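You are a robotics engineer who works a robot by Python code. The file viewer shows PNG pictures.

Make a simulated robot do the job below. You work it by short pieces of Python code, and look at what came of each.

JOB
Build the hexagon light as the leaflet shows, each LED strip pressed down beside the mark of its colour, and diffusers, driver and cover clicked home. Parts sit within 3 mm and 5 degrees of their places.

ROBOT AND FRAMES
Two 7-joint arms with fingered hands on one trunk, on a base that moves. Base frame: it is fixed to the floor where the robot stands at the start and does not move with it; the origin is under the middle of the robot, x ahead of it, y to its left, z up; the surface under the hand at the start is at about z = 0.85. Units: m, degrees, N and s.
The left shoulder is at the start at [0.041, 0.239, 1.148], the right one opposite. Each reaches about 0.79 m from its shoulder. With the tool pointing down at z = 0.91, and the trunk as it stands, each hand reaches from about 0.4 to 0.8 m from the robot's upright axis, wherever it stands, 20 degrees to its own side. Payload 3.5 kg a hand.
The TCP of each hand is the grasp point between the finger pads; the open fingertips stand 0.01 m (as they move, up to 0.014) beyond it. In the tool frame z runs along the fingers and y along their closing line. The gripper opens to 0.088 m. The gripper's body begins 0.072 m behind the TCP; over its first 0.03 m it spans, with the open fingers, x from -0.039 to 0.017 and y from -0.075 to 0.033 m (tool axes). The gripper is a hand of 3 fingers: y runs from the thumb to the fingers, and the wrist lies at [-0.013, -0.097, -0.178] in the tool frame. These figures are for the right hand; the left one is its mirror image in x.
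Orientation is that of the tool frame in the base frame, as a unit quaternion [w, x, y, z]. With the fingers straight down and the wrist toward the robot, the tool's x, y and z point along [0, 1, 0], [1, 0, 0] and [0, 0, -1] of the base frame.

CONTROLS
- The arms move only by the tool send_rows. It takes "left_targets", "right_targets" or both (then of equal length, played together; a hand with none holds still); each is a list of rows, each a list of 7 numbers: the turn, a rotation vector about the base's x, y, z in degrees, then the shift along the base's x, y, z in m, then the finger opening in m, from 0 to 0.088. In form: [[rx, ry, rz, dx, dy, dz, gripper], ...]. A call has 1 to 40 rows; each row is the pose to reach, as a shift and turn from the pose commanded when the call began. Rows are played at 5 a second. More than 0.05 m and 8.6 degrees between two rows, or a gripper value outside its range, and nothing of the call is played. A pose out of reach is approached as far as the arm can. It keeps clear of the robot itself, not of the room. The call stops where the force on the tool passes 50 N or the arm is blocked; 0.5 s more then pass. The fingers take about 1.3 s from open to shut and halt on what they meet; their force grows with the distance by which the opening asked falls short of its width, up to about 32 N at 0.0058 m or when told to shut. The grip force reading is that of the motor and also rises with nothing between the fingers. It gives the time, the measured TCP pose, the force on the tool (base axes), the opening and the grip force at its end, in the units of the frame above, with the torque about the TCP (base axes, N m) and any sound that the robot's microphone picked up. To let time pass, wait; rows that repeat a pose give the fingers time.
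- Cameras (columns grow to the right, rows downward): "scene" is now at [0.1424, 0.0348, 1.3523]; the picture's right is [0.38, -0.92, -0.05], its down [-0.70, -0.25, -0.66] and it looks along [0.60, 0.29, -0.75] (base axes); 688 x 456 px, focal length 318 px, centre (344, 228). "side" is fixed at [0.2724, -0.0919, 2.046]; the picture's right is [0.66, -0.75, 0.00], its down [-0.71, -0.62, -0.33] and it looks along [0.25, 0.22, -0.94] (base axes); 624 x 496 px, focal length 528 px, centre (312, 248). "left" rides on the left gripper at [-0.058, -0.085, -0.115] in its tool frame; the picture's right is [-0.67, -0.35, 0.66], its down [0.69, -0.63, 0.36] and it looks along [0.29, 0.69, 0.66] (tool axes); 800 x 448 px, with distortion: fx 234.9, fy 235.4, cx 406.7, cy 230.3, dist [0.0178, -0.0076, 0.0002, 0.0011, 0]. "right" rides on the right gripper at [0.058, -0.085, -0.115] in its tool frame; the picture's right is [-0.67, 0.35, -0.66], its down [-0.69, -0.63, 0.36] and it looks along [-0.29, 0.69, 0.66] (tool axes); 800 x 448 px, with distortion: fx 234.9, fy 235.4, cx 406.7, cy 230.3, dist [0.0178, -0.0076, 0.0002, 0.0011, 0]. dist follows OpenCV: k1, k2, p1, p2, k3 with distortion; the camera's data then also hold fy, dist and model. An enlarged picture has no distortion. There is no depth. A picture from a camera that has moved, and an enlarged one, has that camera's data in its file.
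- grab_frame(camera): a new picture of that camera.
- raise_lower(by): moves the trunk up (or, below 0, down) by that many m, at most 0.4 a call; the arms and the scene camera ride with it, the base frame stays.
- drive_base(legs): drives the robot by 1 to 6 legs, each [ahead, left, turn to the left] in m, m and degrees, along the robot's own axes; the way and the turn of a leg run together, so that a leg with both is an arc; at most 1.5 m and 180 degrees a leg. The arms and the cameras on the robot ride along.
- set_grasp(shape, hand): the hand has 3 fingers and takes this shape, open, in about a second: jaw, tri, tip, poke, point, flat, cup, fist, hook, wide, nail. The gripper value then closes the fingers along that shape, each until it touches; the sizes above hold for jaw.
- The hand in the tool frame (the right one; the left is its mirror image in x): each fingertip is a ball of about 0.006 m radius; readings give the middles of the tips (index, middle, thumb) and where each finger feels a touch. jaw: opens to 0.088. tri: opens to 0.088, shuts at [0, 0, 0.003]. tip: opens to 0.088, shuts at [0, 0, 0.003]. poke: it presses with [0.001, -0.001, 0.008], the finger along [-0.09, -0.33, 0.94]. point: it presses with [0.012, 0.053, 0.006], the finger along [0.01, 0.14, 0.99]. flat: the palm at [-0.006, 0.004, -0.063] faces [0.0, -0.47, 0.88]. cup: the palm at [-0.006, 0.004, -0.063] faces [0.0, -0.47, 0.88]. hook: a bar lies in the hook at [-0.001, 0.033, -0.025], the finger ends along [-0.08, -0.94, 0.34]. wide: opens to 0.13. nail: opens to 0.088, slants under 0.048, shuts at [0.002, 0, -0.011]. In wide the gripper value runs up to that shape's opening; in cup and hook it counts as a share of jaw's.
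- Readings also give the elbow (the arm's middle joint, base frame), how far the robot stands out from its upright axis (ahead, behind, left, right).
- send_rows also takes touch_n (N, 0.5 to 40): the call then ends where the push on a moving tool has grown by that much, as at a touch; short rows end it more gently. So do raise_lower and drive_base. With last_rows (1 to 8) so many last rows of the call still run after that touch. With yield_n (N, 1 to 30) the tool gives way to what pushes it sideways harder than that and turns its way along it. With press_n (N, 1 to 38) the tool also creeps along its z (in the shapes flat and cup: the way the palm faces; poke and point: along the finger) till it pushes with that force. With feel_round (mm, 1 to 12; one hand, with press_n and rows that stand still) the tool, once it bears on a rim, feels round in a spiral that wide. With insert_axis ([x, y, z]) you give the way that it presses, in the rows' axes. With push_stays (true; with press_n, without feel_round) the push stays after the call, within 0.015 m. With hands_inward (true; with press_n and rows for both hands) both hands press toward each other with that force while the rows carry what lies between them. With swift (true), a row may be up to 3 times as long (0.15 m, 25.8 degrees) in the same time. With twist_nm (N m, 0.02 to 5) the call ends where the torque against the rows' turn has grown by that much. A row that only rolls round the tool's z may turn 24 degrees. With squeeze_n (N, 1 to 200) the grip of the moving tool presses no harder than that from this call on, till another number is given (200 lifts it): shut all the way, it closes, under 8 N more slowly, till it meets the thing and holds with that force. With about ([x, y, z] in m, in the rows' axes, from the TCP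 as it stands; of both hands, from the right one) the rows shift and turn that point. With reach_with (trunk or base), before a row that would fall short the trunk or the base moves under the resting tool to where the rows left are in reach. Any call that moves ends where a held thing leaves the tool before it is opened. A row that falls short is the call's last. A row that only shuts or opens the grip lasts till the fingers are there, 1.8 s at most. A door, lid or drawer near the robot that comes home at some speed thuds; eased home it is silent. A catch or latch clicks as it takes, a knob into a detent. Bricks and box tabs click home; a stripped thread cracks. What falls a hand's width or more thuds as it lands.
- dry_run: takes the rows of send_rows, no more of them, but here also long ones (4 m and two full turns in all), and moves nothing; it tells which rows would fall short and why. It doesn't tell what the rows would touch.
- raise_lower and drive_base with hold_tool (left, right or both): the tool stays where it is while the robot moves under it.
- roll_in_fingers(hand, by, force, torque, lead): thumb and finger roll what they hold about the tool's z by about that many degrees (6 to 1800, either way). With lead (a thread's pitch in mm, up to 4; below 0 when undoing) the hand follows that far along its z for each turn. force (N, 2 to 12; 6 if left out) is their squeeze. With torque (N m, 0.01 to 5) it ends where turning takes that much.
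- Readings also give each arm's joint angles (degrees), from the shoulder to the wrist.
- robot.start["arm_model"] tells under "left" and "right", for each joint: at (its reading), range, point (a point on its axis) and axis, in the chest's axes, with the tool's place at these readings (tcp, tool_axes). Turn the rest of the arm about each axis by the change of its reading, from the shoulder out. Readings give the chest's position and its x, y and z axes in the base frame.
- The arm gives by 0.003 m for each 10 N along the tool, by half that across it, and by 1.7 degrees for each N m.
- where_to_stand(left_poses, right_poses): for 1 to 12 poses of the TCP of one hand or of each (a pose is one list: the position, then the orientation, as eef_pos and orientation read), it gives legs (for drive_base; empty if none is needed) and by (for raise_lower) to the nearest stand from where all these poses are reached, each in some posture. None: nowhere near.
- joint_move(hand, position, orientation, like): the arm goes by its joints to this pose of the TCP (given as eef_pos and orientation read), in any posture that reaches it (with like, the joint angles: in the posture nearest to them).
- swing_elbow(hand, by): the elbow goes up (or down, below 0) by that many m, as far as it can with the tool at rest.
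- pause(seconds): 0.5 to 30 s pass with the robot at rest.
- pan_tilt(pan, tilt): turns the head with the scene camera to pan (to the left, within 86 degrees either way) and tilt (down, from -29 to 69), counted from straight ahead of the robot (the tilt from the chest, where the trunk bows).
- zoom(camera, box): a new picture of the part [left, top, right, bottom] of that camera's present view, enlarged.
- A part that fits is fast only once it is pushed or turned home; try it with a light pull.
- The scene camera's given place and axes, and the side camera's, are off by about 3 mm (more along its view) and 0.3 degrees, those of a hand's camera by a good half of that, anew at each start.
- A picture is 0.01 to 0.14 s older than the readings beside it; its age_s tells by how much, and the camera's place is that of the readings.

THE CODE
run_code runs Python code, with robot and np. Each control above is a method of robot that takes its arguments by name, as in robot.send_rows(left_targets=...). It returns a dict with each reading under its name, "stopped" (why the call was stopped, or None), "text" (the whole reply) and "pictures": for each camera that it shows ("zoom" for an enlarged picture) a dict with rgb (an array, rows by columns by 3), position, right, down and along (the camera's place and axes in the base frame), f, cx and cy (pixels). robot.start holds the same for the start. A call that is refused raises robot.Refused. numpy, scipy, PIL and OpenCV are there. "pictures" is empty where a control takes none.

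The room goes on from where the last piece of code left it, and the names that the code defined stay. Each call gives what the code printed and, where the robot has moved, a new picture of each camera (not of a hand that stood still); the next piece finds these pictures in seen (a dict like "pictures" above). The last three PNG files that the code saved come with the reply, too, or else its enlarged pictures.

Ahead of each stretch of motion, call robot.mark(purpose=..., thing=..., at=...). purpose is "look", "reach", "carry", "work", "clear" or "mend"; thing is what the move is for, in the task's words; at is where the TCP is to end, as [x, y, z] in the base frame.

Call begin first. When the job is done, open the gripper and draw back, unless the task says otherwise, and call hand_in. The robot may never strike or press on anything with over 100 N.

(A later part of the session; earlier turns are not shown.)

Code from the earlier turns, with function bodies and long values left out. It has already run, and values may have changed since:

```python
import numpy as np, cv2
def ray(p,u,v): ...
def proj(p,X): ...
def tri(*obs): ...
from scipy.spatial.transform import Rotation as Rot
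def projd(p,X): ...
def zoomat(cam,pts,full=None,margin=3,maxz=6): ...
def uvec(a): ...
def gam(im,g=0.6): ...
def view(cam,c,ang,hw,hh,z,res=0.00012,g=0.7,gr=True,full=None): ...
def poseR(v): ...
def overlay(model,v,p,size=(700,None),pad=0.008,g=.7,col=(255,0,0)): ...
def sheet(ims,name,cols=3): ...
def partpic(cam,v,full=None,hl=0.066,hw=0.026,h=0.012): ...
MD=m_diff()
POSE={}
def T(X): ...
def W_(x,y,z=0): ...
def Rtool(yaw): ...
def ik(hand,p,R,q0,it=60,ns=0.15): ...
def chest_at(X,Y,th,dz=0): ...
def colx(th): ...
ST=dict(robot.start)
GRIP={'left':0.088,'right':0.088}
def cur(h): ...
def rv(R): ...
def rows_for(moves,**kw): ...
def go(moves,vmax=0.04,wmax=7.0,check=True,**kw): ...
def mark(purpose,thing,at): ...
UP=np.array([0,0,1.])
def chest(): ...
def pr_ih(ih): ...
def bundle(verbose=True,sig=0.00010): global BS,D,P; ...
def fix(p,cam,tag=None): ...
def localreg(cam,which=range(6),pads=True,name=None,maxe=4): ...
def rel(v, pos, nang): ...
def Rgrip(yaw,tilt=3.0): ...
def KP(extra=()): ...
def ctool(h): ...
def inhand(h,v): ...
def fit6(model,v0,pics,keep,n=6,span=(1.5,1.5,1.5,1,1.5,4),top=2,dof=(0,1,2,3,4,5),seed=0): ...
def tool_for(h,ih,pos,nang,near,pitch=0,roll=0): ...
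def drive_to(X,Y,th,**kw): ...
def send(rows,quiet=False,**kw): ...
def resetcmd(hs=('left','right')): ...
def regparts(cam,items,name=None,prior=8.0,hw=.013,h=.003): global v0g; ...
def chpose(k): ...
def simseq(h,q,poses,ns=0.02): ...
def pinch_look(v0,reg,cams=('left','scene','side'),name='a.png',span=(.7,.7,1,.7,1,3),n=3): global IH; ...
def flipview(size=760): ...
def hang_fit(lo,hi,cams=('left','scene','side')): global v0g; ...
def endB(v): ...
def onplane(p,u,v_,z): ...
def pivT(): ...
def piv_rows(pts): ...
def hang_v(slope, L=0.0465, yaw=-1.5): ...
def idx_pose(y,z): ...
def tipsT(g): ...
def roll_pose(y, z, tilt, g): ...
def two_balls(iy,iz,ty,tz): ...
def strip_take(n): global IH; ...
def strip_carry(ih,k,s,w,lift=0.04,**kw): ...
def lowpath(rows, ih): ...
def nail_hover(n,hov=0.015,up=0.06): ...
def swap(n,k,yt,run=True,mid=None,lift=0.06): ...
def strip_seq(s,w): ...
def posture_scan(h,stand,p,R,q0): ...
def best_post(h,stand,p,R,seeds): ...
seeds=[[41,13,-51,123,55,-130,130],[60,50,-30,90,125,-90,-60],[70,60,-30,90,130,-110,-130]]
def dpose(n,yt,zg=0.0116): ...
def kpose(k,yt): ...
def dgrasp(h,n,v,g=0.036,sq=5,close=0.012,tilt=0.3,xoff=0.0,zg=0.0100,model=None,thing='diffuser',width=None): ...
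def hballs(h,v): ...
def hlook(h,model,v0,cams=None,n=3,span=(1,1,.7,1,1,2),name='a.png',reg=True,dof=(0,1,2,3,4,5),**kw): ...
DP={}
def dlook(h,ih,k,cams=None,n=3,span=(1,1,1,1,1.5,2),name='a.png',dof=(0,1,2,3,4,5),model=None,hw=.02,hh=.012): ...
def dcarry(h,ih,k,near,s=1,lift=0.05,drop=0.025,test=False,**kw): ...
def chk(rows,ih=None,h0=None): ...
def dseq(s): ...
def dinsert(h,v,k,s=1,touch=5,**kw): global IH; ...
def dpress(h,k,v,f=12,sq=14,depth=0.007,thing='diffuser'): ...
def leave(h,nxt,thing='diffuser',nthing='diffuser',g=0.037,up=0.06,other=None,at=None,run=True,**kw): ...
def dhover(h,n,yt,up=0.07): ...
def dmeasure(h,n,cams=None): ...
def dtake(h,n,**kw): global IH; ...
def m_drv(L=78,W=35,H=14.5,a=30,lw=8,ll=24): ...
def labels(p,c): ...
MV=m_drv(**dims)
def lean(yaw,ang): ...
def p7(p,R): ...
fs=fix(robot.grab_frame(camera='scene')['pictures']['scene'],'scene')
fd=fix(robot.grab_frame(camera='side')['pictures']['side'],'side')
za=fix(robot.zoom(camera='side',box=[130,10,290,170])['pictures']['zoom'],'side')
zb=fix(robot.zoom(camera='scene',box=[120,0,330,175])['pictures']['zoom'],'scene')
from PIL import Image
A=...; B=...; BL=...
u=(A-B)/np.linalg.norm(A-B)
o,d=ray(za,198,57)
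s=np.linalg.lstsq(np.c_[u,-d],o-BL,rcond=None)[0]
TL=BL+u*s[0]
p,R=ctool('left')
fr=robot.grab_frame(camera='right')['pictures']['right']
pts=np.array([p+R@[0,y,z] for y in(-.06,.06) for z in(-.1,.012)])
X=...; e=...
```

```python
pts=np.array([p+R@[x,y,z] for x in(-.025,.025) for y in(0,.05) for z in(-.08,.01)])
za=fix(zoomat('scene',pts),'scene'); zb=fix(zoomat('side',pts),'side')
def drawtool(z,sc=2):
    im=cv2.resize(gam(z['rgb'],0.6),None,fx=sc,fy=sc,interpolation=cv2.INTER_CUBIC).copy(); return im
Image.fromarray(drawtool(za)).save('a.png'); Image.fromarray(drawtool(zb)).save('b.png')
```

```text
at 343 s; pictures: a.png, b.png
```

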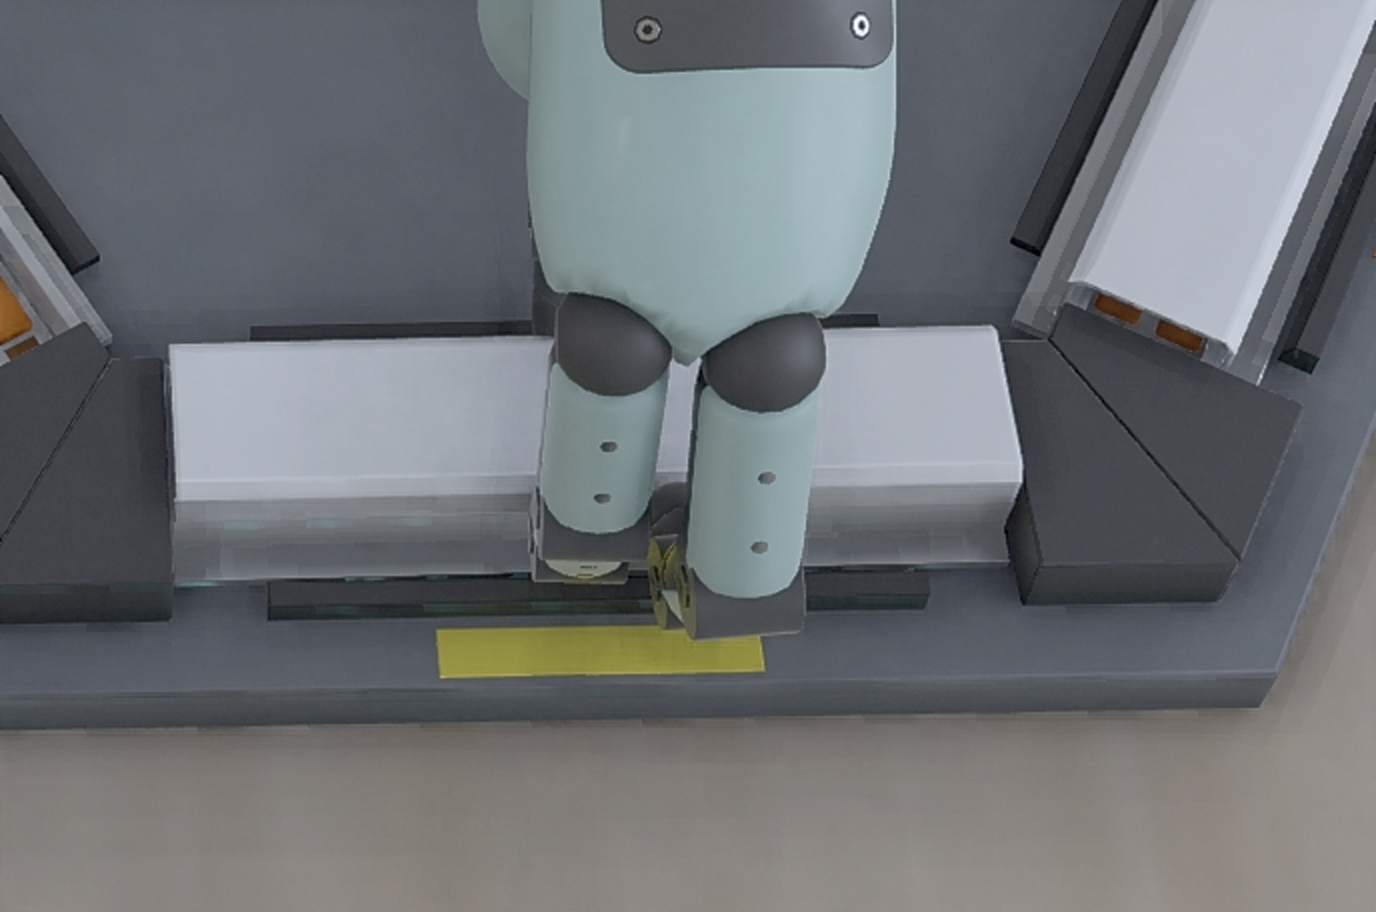

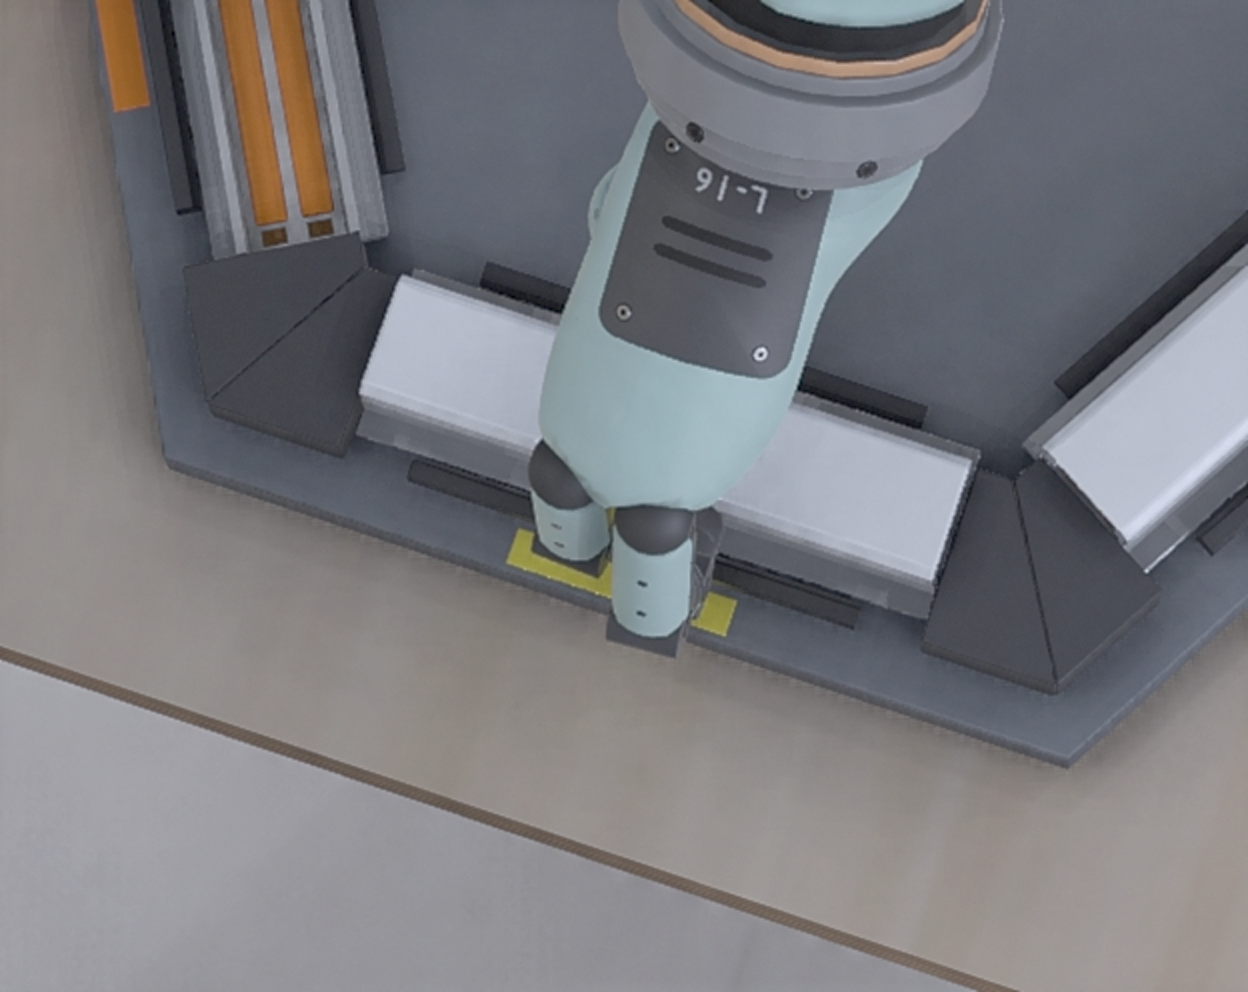

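```python
for nm,a,b in [('idx r1',(609,446),(557,525)),('idx r2',(602,498),(559,545)),('mid r1',(767,478),(642,583)),('mid r2',(759,547),(641,614)),('mid cover end',(745,597),(648,636)),('mid pip',(750,630),(643,649))]:
    X,e=tri((za,a[0]/2,a[1]/2),(zb,b[0]/2,b[1]/2)); print(nm,((X-p)@R*1000).round(1),(np.array(e)*1000).round(1))
print(ST['left_fingertips'])
```

```text
idx r1 [-10.1  30.9 -53.9] [0. 0.]
idx r2 [ -9.9  32.2 -42.9] [0. 0.]
mid r1 [  7.8  36.6 -55. ] [0.1 0.1]
mid r2 [  8.2  39.8 -43.1] [0.1 0.1]
mid cover end [  8.9  40.3 -29.6] [0.8 0.8]
mid pip [  8.9  42.9 -26.6] [0.1 0.1]
[[-0.0049, 0.0131, 0.0029], [0.0097, 0.0138, 0.0033], [-0.0011, -0.0169, 0.0017]]
at 343 s; pictures: none, as the robot has not moved
```

```python
def drv_grip(v,ln=17,off=-0.0015,zc=0.0098,yt=-99,tilt=0.3):
    a=v[3]+90; a+=180*round((yt+P[3]-a)/180); R=Rot.from_rotvec(uvec(a)*np.radians(ln)).as_matrix()@Rgrip(a,tilt)
    if T(W_(0,0)+R@[0,0,-1])[0]>0: R=Rot.from_rotvec(-uvec(a)*np.radians(ln)).as_matrix()@Rgrip(a,tilt)
    c=v[:3]+uvec(a+90)*off+UP*zc
    return c-R@[0,0,0.0033],R
gpD,RD=drv_grip(POSE['drv']); print(T(gpD),T(gpD+RD@[0.013,-0.097,-0.178]))
def leafdist(X):
    # distance of a point to the leaflet sheet (left edge region)
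    n=np.cross(u,uvec(P[3]+90)); n/=np.linalg.norm(n); d=X-BL; a=d@u; b=d@uvec(P[3]+90); cc=d@n
    return np.sqrt(max(0,b)**2+max(0,-0.43-b)**2+max(0,a-0.30)**2+max(0,-a)**2+cc**2)
for nm,x in [('pip',(0.017,0.052,-0.028)),('pip2',(0.017,0.047,-0.02)),('dip',(0.016,0.044,-0.008)),('tip',(0.0155,0.035,0.003)),('mcp',(0.02,0.037,-0.07))]: print(nm,(T(gpD+RD@x)*1000).round(),round(leafdist(gpD+RD@x)*1000,1))
SD=(-0.445,0.24,-25); SC=(-0.445,-0.22,40)
for st in [SD,(-0.445,0.20,-22),(-0.445,0.17,-22),(-0.445,0.2,-15)]:
    t,Rc=chest_at(*st); q,e,mg=ik('left',Rc.T@(gpD-t),Rc.T@RD,np.array([45,56,-26,60,126,-91,-36.]),it=80,ns=0.02); print(st,round(e*1000),round(mg),q.round())
ihD=(RD.T@(POSE['drv'][:3]-gpD),RD.T@poseR(POSE['drv']))
for near in (0,-180):
    pt,Rt=tool_for('left',ihD,W_(0.05,0,0.0122),P[3],P[3]+near)
    print(near,T(pt+Rt@[0.013,-0.097,-0.178]).round(2))
    for st in [SC,(-0.445,-0.18,30),(-0.46,-0.22,25)]: print('  ',st,best_post('left',st,pt,Rt,seeds))
```

```text
[0.2266 0.4982 0.013 ] [0.2032 0.6011 0.1865]
pip [226. 446.  45.] 11.0
pip2 [229. 450.  37.] 5.8
dip [232. 453.  26.] 7.3
tip [236. 461.  15.] 19.5
mcp [220. 462.  86.] 40.6
(-0.445, 0.24, -25) 0 35 [ 27.  66.  -4.  63. 129. -93. -70.]
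(-0.445, 0.2, -22) 0 34 [ 34.  64.  -6.  54. 130. -99. -74.]
(-0.445, 0.17, -22) 0 32 [  35.   65.   -4.   47.  132. -104.  -78.]
(-0.445, 0.2, -15) 0 38 [  48.   56.  -13.   45.  126. -102.  -75.]
0 [-0.05 -0.04  0.2 ]
   (-0.445, -0.22, 40) best mg 31 el [-0.26  0.13  0.28] | clear: mg 31 el [-0.26  0.13  0.28] q [ 97.   8. -90.  73.  69. -72.  76.]
   (-0.445, -0.18, 30) best mg 39 el [-0.22  0.17  0.28] | clear: mg 39 el [-0.22  0.17  0.28] q [ 95.  16. -90.  84.  69. -83.  90.]
   (-0.46, -0.22, 25) best mg 50 el [-0.22  0.17  0.29] | clear: mg 50 el [-0.22  0.17  0.29] q [ 93.  27. -90.  88.  68. -80.  88.]
-180 [0.15 0.04 0.2 ]
   (-0.445, -0.22, 40) none
   (-0.445, -0.18, 30) none
   (-0.46, -0.22, 25) none
at 343 s; pictures: none, as the robot has not moved
```

```python
r=leave('left',[(W_(-0.09,0.14,0.11),Rgrip(P[3]-135,0),0.044)],nthing='driver',up=0.075)
localreg('scene',pads=False)
for k in (3,4):
    pos,na=chpose(k); v0=np.r_[pos+UP*0.0075,na-90,0,0]; pp=[partpic(c,v0,hw=.02) for c in ('scene','side')]
    vv,sc=fit6(MD,v0,pp,KP(),n=3,span=(.5,.5,.7,.3,.3,1),dof=(0,1,2,3)); print(k,round(sc,3),rel(vv,pos,na)); DP[k]=vv
im,pb=view('scene',W_(0.035,0),P[3]-90,0.06,0.055,P[2]+0.0043); im2,pb2=view('side',W_(0.035,0),P[3]-90,0.06,0.055,P[2]+0.0043)
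sheet([im,im2],'a.png',2)
```

```text
12 every row is in reach

left margin 12 elbow clear 0.179 [  59.   55.  -39.  107.  145. -109.  -27.] [-0.14  0.45  0.22]
released 0.0369 [-0.2, 0.4, -0.2] None
  [left] cam-cmd [-0.7 -0.2  0.8] eef-cmd [-0.5  0.8  0.5] rot [ 0.29 -0.17  0.03]
left: t=347.0 p=[0.4007 0.2446 0.9629] yaw=-111.9 tilt=[-0.1 -0.1] F=[-0.4, -0.6, -0.7] w=0.0431 f=0.0 q=[58, 53, -37, 108, 145, -111, -24] elbT=[-0.14  0.44  0.21]
scene reg [('m', 2), ('m', 3), ('m', 4)] raw err [ 0.08 -0.02] rms 0.03
3 0.381 [ 0.07 -0.42  7.5   0.21  0.    0.  ]
4 0.389 [ 0.06 -0.28  7.59 -0.35  0.    0.  ]
at 347 s; pictures: scene, left, side, a.png
```

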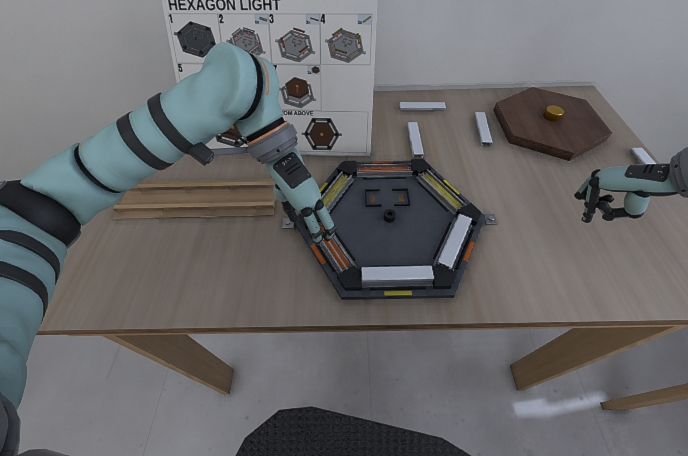

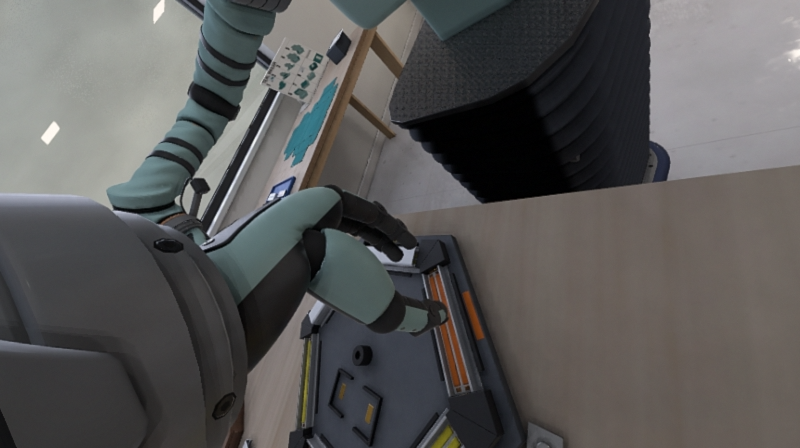

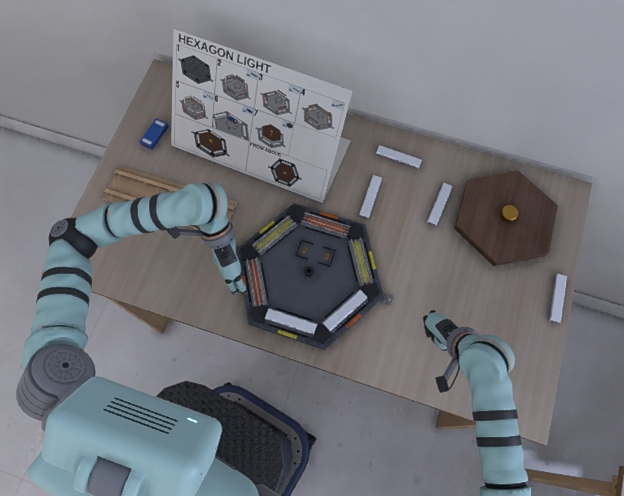

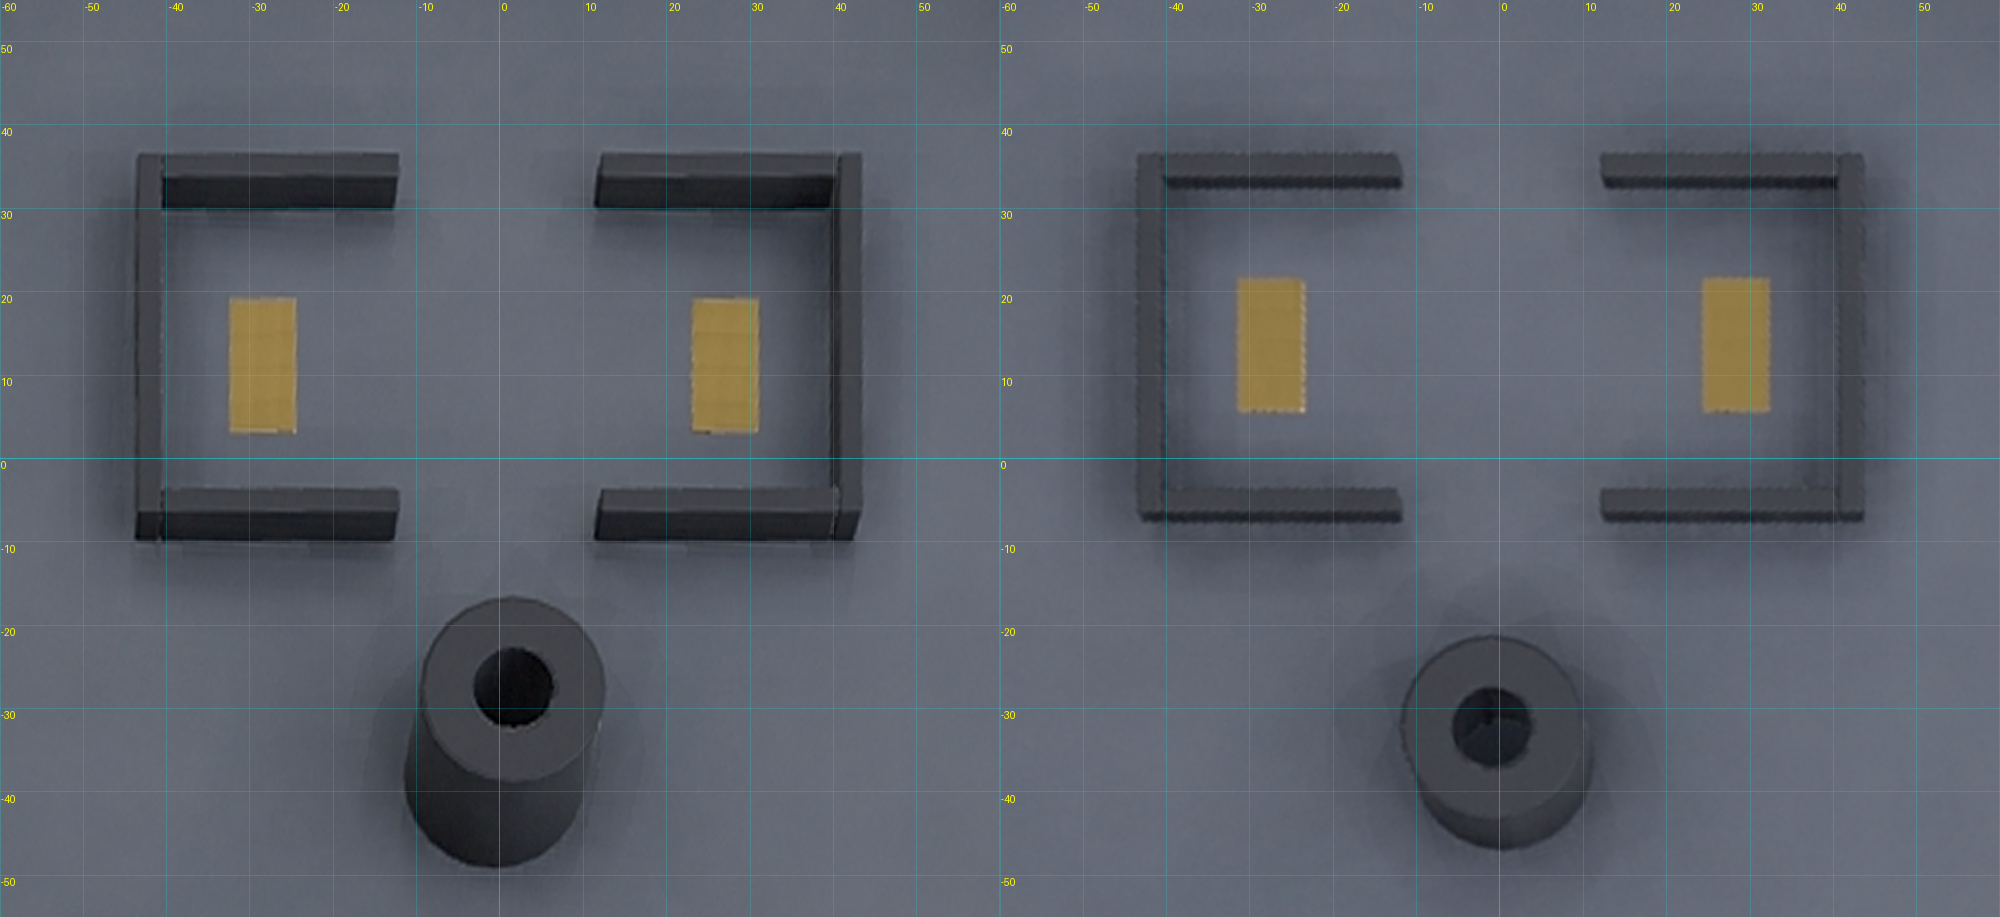

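```python
mark('reach','driver',gpD)
r=drive_to(-0.445,0.18,-22); resetcmd()
print(ST['left_eef_pos'],ST['chest position'],ST['head pan, tilt'])
gpD,RD=drv_grip(POSE['drv'],off=-0.003)
p,R=cur('left'); mv={'left':[(W_(0.12,0.47,0.11),RD,0.046),(gpD+UP*0.065-uvec(P[3])*0.015,RD,None),(gpD+UP*0.026-uvec(P[3])*0.003,None,None)]}
rows=rows_for(mv); chk(rows)
def handpts(p,R,s=-1):
    L=[(0.017,0.054,-0.028),(-0.018,0.048,-0.028),(0.016,0.044,-0.008),(0.0155,0.036,0.003),(0.02,0.037,-0.07),(0.02,-0.05,-0.04),(-0.058,-0.085,-0.115),(0.05,-0.097,-0.178),(0.013,-0.05,-0.178)]
    return [p+R@x for x in L]
print([round(min(leafdist(x) for x in handpts(p+a[3:6],Rot.from_rotvec(np.radians(a[:3])).as_matrix()@R))*1000) for a in rows['left']])
```

```text
leg [0.04018691339281361, 0.1054633617894955, -9.6923202407112]
None [0.0607, 0.1411, 0.7] [-0.4446  0.177 ] -22.1076797592888 left [-0.0171  0.1534  0.1112] right [-0.0723 -0.2747  0.0956]
[0.4639, 0.285, 0.9623] [0.0765, 0.1421, 1.1479] [12.0, 45.9]
16 every row is in reach

left margin 19 elbow clear 0.198 [  32.   66.   -0.   54.  132. -106.  -71.] [-0.09  0.57  0.2 ]
[227, 220, 210, 199, 188, 176, 164, 150, 129, 106, 74, 43, 24, 17, 15, 14]
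at 349 s; pictures: scene, right, left, side
```

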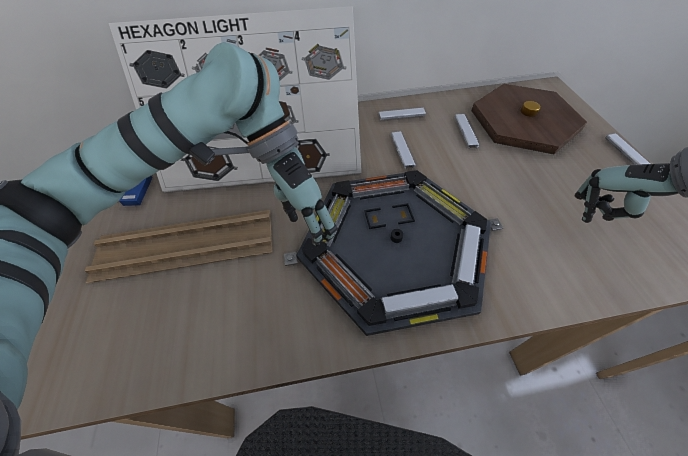

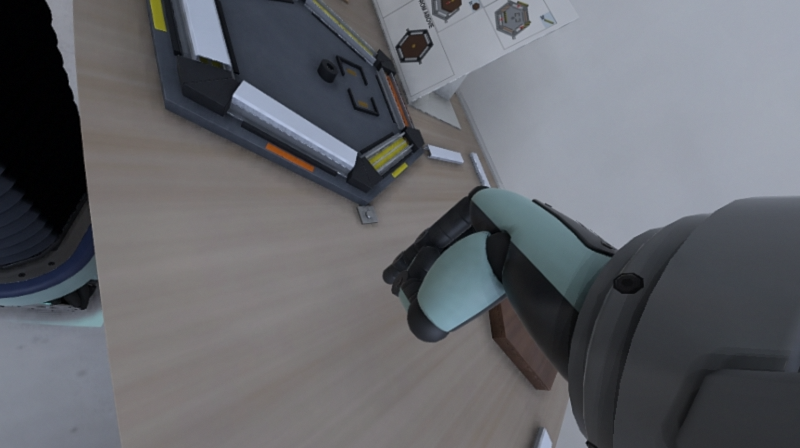

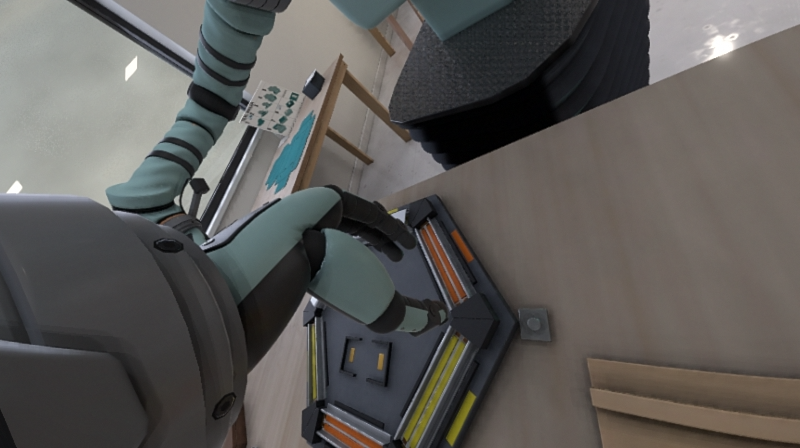

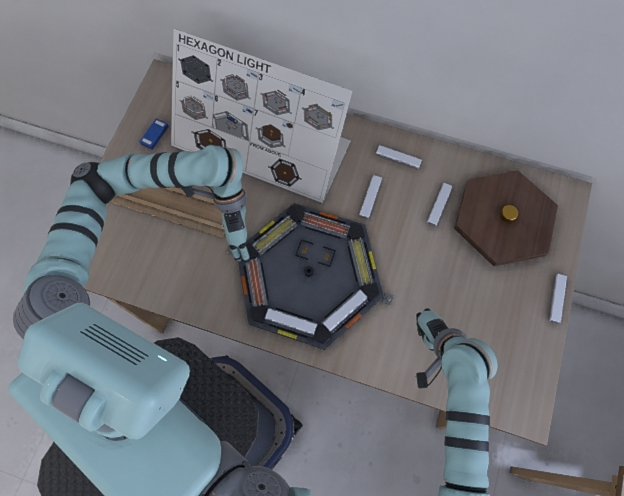

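```python
n_=localreg('scene',pads=True); assert n_>=4
mark('reach','driver',gpD); r=go(mv)
localreg('scene',pads=False)
def vpics(cams,v): return [partpic(c,v,hl=.046,hw=.026,h=.017) for c in cams]
regparts('left',[(MV,POSE['drv'])],hw=.026,h=.017)
pics=vpics(('left','scene','side'),POSE['drv'])
sheet([overlay(MV,POSE['drv'],p,(600,),pad=.03) for p in pics],'a.png',3); print((gpD-ctool('left')[0])*1000)
```

```text
scene reg [('m', 2), ('m', 3), ('m', 4), ('p', 0)] raw err [-0.11  0.44] rms 0.05
  [left] cam-cmd [-1.2 -3.   0.1] eef-cmd [-0.3 -2.  -0.6] rot [-0.26 -0.01  0.03]
left: t=352.3 p=[0.5494 0.6943 0.8888] yaw=-76.4 tilt=[  3.6 -16.5] F=[0.6, -0.5, -0.4] w=0.0451 f=0.1 q=[31, 66, 1, 55, 132, -106, -71] elbT=[-0.09  0.57  0.2 ]
scene reg [('m', 1), ('m', 2), ('m', 3), ('m', 4)] raw err [-0.13  0.36] rms 0.05
regparts [ 0.58  1.26 -0.53 -0.9   0.09  0.98] 0.38 tool shift [ 0.4  1.9 -0.4] vs eef [-0.5  0.9  0.3] vs cmd [-0.8 -1.1 -0.3]
[  4.6132   1.754  -25.0858]
at 352 s; pictures: scene, left, side, a.png
```

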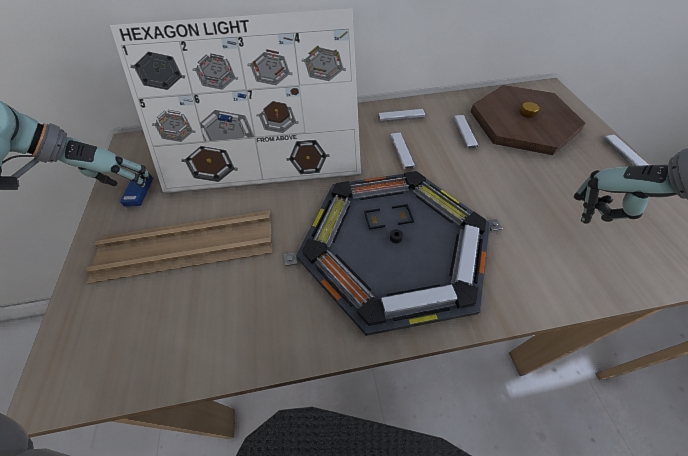

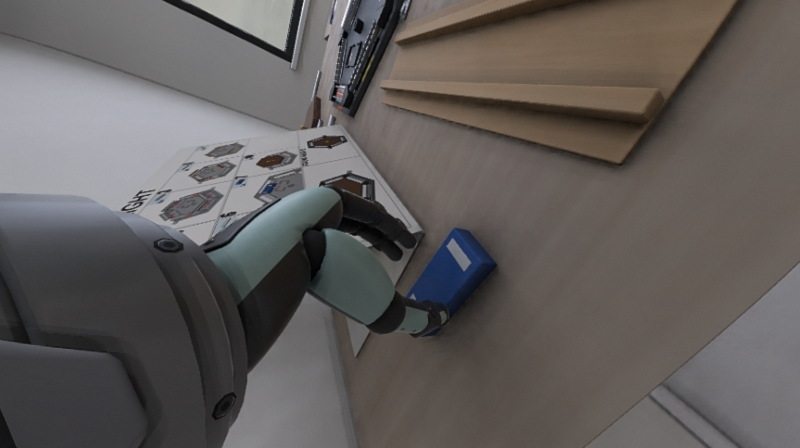

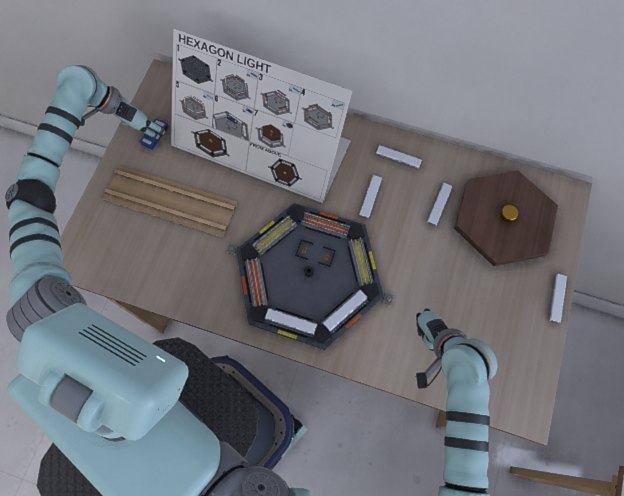

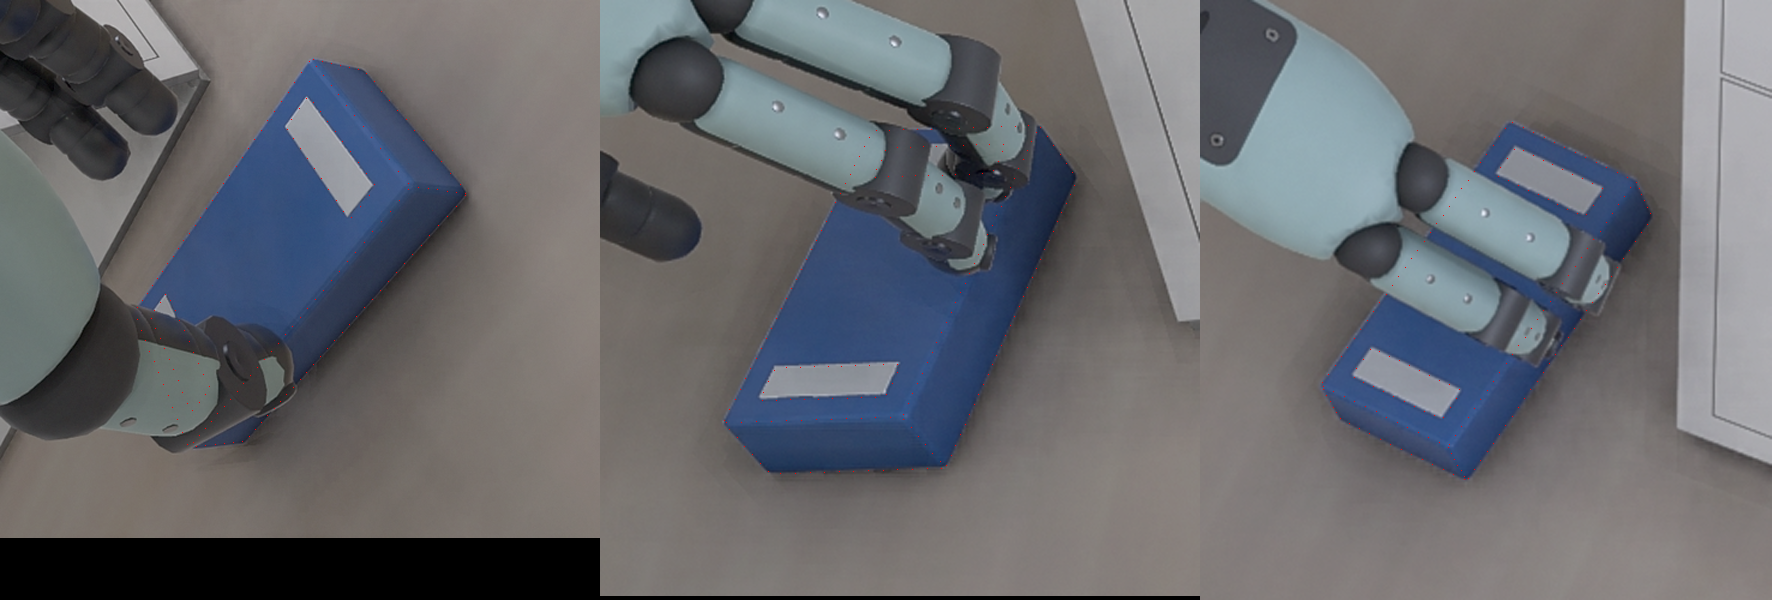

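```python
p,R=ctool('left'); d=gpD-p; w=rv(RD@R.T)
rows=np.array([np.r_[w*min(1,f*2),d[:2]*min(1,f*1.6),d[2]*f,GRIP['left']] for f in (.15,.38,.62,.82,.94,1)])
r=send({'left':rows},touch_n=3)
regparts('left',[(MV,POSE['drv'])],hw=.026,h=.017); e=(gpD-ctool('left')[0])*1000; print(e.round(1),hballs('left',POSE['drv']))
if not r['stopped'] and np.linalg.norm(e)<2.5:
    r=send({'left':np.array([np.r_[0,0,0,0,0,0,0.02]])},squeeze_n=10)
    localreg('scene',pads=False); pics=vpics(('scene','side'),POSE['drv']); v,sc=fit6(MV,POSE['drv'],pics,KP(),n=2,span=(1,1,0,1,0,0),dof=(0,1,3))
    regparts('left',[(MV,v)],hw=.026,h=.017); v,IHD,pics=hlook('left',MV,v,reg=False,n=2,hl=.046,hw=.026,h=.017) if False else (None,None,None)
```

```text
[left] cam-cmd [-0.  -2.5  2.2] eef-cmd [-0.2 -3.8  1.3] rot [-0.2   0.03  0.08]
left: t=354.5 p=[0.5541 0.6942 0.8656] yaw=-76.4 tilt=[  3.6 -16.5] F=[-0.1, -0.5, 0.0] w=0.0451 f=0.0 q=[33, 63, 0, 51, 129, -105, -75] elbT=[-0.09  0.56  0.19]
regparts [ 0.96  0.45  0.25 -0.53  0.63  0.51] 0.392 tool shift [-0.1  0.8 -1.3] vs eef [ 0.   2.2 -0.4] vs cmd [-0.1 -1.7  0.9]
[-0.6  0.6 -1.2] [[-7.5, -28.8, 10.0], [6.4, -30.1, 13.9], [-3.6, 28.7, 11.6]]
  [left] cam-cmd [ 0.1 -2.5  1.9] eef-cmd [-0.1 -3.7  1. ] rot [-0.24  0.04  0.08]
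left: t=355.5 p=[0.5542 0.6943 0.8653] yaw=-76.4 tilt=[  3.6 -16.5] F=[0.0, -0.1, 0.3] w=0.0323 f=10.8 q=[33, 63, 0, 51, 129, -105, -75] elbT=[-0.09  0.56  0.19]
  stopped:  {'left_mean force': [-0.12, 0.04, 0.09], 'left_touch': [[-0.0046, 0.0193, 0.0034], [0.0092, 0.0193, 0.0031], [-0.0005, -0.0167, 0.0026]], 'right_mean force': [-0.16, -0.04, -0.32]}
scene reg [('m', 1), ('m', 2), ('m', 3), ('m', 4)] raw err [-0.16  0.34] rms 0.04
regparts [ 1.27  0.6   0.1  -0.78  0.21 -0.1 ] 0.39 tool shift [-0.1  1.2 -1.3] vs eef [ 0.1  2.4 -0.4] vs cmd [ 0.  -1.3  0.6]
at 356 s; pictures: scene, left, side, 3990_zoom.png, 3992_zoom.png, 3994_zoom.png
```

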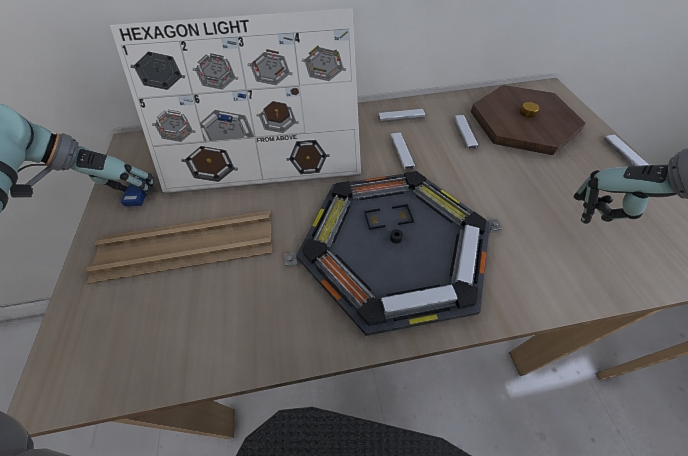

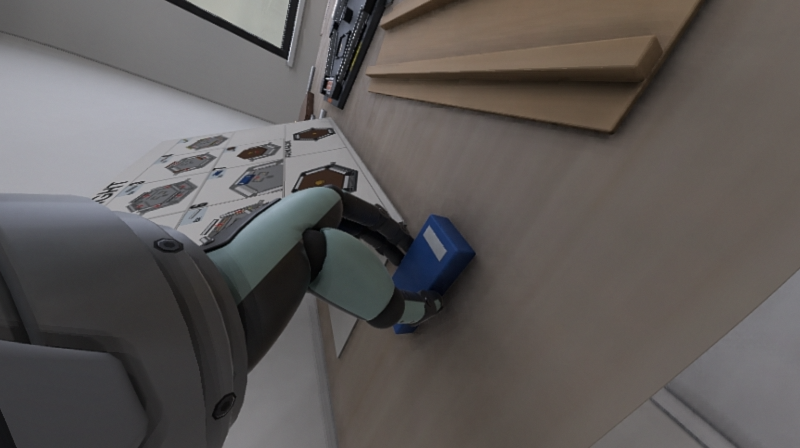

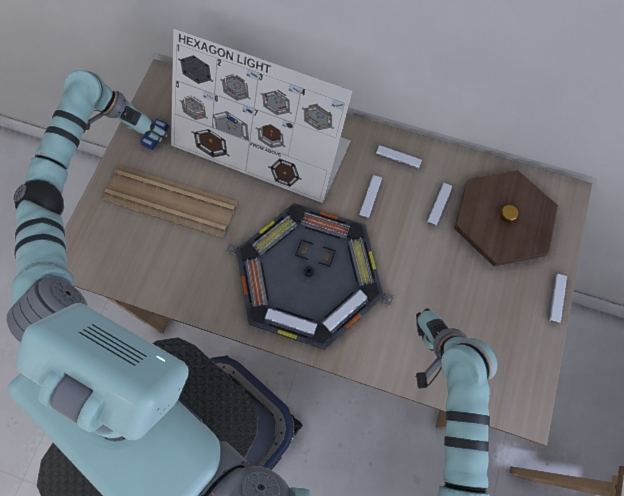

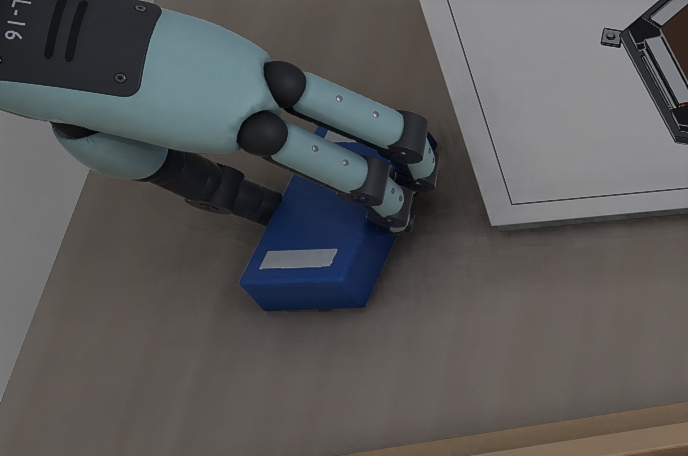

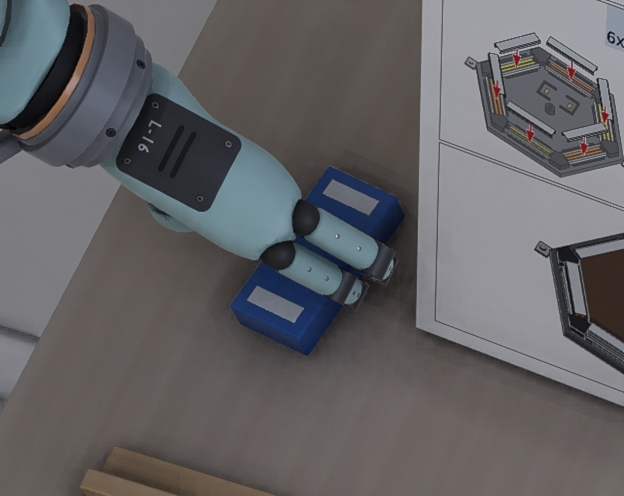

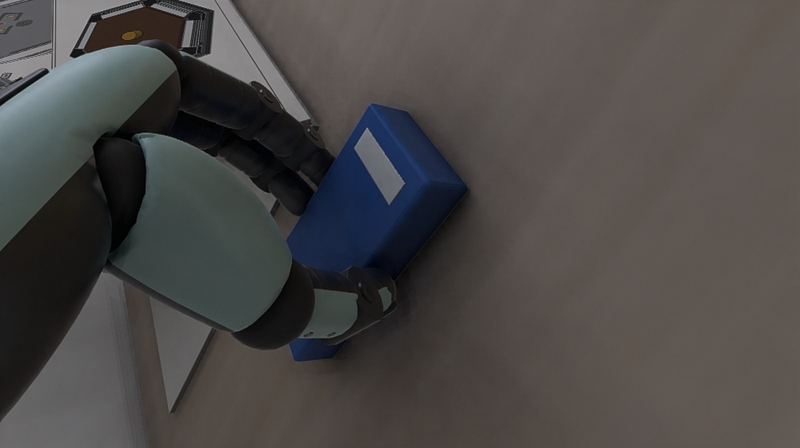

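```python
def vlook(v0,cams=('left','scene','side'),n=3,span=(1,1,1,1,1.5,2),name='a.png',dof=(0,1,2,3,4,5),extra=()):
    pics=vpics(cams,v0); v,sc=fit6(MV,v0,pics,KP(extra),n=n,span=span,dof=dof); ih=inhand('left',v)
    print(round(sc,3),(T(v[:3])*1000).round(1),(v[3:]-[P[3],0,0]).round(1),pr_ih(ih),'balls',hballs('left',v))
    if name: sheet([overlay(MV,v,p,(600,),pad=.015) for p in pics],name,3)
    return v,ih,pics
v,IHD,pics=vlook(POSE['drv'])
```

```text
0.378 [228.9 496.8  -0.1] [-8.9  0.5 -0.2] in hand: [-0.92  0.49 14.29] mm, turn [  0.13 -17.23  -0.11] balls [[-6.8, -21.2, 9.5], [7.0, -22.1, 13.2], [-3.3, 23.0, 12.6]]
at 356 s; pictures: a.png
```

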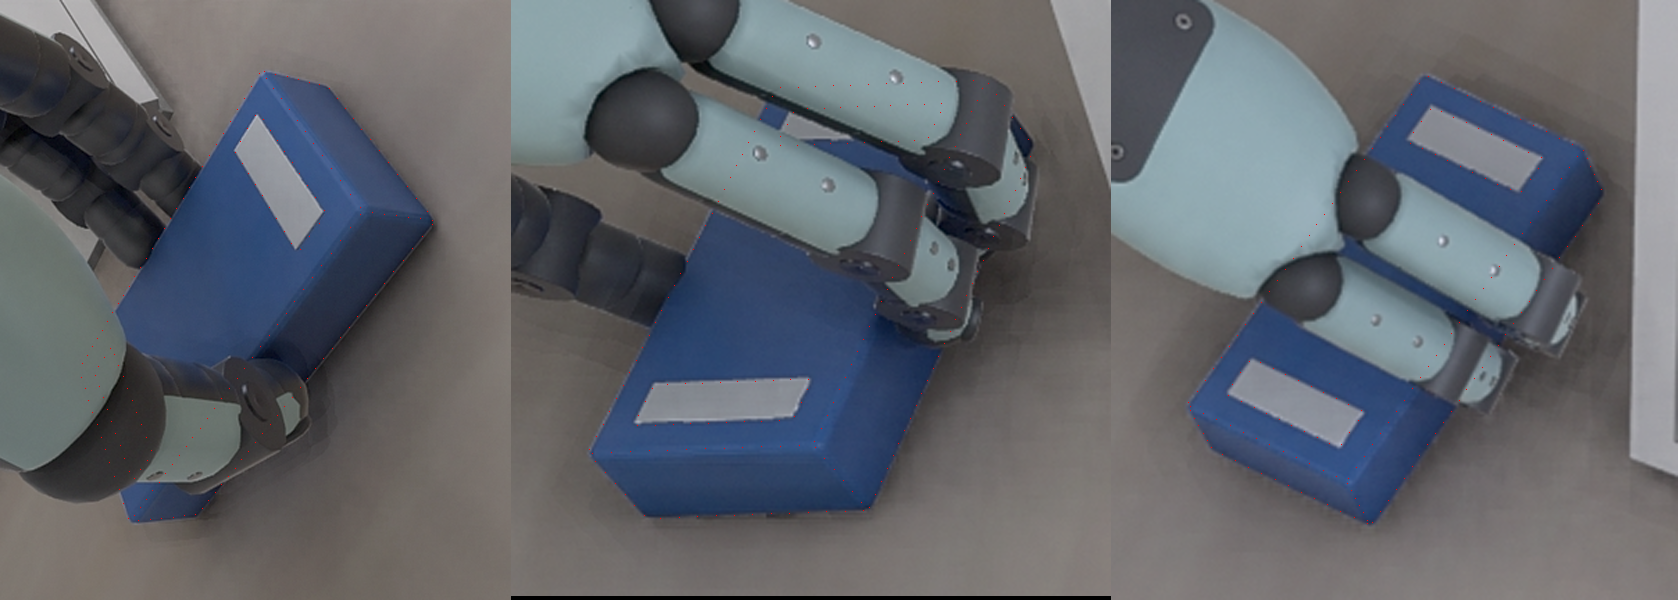

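```python
def simstand(h,st,q,poses,start=None):
    global chest
    old=chest; chest=lambda: chest_at(*st)
    try: return simseq(h,q,poses)
    finally: chest=old
qr=np.array(ST['right_joint angles']); ql=np.array(ST['left_joint angles'])
seqR=[dpose('d4',92),kpose(5,120),dpose('d2',84),kpose(2,120),dpose('d1',89),kpose(1,60),dpose('d3',-3),kpose(0,0),('cov',W_(0.287,-0.411,0.035),Rtool(P[3]+40)),('ctr',W_(0,0,0.05),Rtool(P[3]+70))]
pt,Rt=tool_for('left',IHD,W_(0.05,0,0.0122),P[3],P[3])
for st in [(-0.445,-0.22,40),(-0.445,-0.22,30),(-0.445,-0.18,30),(-0.445,-0.26,30),(-0.445,-0.18,20),(-0.445,-0.24,20),(-0.44,-0.15,35)]:
    o,qq=simstand('right',st,qr,seqR); print(st,round(st[0]+colx(st[2]),3)); print('   ',[x.replace(' e0','') for x in o])
```

```text
(-0.445, -0.22, 40) -0.235
    ['d4: mg0/0 e33 cl0.25', 'k5: mg0/4 e18 cl0.25', 'd2: mg0/1 e3 cl0.30', 'k2: mg3/50 cl0.29', 'd1: mg27/27 cl0.26', 'k1: mg28/53 cl0.27', 'd3: mg47/47 cl0.28', 'k0: mg27/27 cl0.28', 'cov: mg12/12 cl0.32', 'ctr: mg14/24 cl0.30']
(-0.445, -0.22, 30) -0.235
    ['d4: mg0/3 e132 cl0.27', 'k5: mg3/42 cl0.18', 'd2: mg37/42 cl0.18', 'k2: mg42/42 cl0.17', 'd1: mg42/45 cl0.18', 'k1: mg46/47 cl0.20', 'd3: mg13/16 e7 cl0.20', 'k0: mg13/42 e5 cl0.21', 'cov: mg40/51 cl0.22', 'ctr: mg28/35 cl0.21']
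(-0.445, -0.18, 30) -0.235
    ['d4: mg0/0 e177 cl0.26', 'k5: mg0/39 cl0.18', 'd2: mg34/40 cl0.19', 'k2: mg39/48 cl0.16', 'd1: mg49/52 cl0.17', 'k1: mg51/53 cl0.18', 'd3: mg30/30 cl0.19', 'k0: mg32/43 cl0.17', 'cov: mg36/53 cl0.18', 'ctr: mg24/28 cl0.17']
(-0.445, -0.26, 30) -0.235
    ['d4: mg0/6 e35 cl0.27', 'k5: mg6/44 cl0.18', 'd2: mg40/45 cl0.18', 'k2: mg35/35 cl0.19', 'd1: mg34/34 cl0.19', 'k1: mg35/40 cl0.21', 'd3: mg0/0 e168 cl0.22', 'k0: mg0/39 e207 cl0.23', 'cov: mg39/40 cl0.32', 'ctr: mg33/43 cl0.32']
(-0.445, -0.18, 20) -0.241
    ['d4: mg3/6 cl0.24', 'k5: mg5/40 cl0.18', 'd2: mg31/31 cl0.18', 'k2: mg33/35 cl0.17', 'd1: mg22/22 cl0.18', 'k1: mg25/40 cl0.20', 'd3: mg0/0 e1007 cl0.20', 'k0: mg0/0 e1278 cl0.20', 'cov: mg0/0 e1186 cl0.20', 'ctr: mg0/0 e1062 cl0.20']
(-0.445, -0.24, 20) -0.241
    ['d4: mg8/10 cl0.25', 'k5: mg10/42 cl0.18', 'd2: mg25/25 cl0.19', 'k2: mg23/23 cl0.20', 'd1: mg0/1 e28 cl0.21', 'k1: mg0/0 e1241 cl0.20', 'd3: mg0/0 e1270 cl0.20', 'k0: mg0/0 e1269 cl0.20', 'cov: mg0/0 e1235 cl0.20', 'ctr: mg0/0 e1114 cl0.20']
(-0.44, -0.15, 35) -0.229
    ['d4: mg0/0 e55 cl0.23', 'k5: mg0/4 e113 cl0.23', 'd2: mg0/2 e6 cl0.29', 'k2: mg3/43 cl0.27', 'd1: mg27/27 cl0.26', 'k1: mg28/44 cl0.26', 'd3: mg42/53 cl0.27', 'k0: mg27/27 cl0.28', 'cov: mg3/3 cl0.30', 'ctr: mg5/17 cl0.28']
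at 356 s; pictures: none, as the robot has not moved
```

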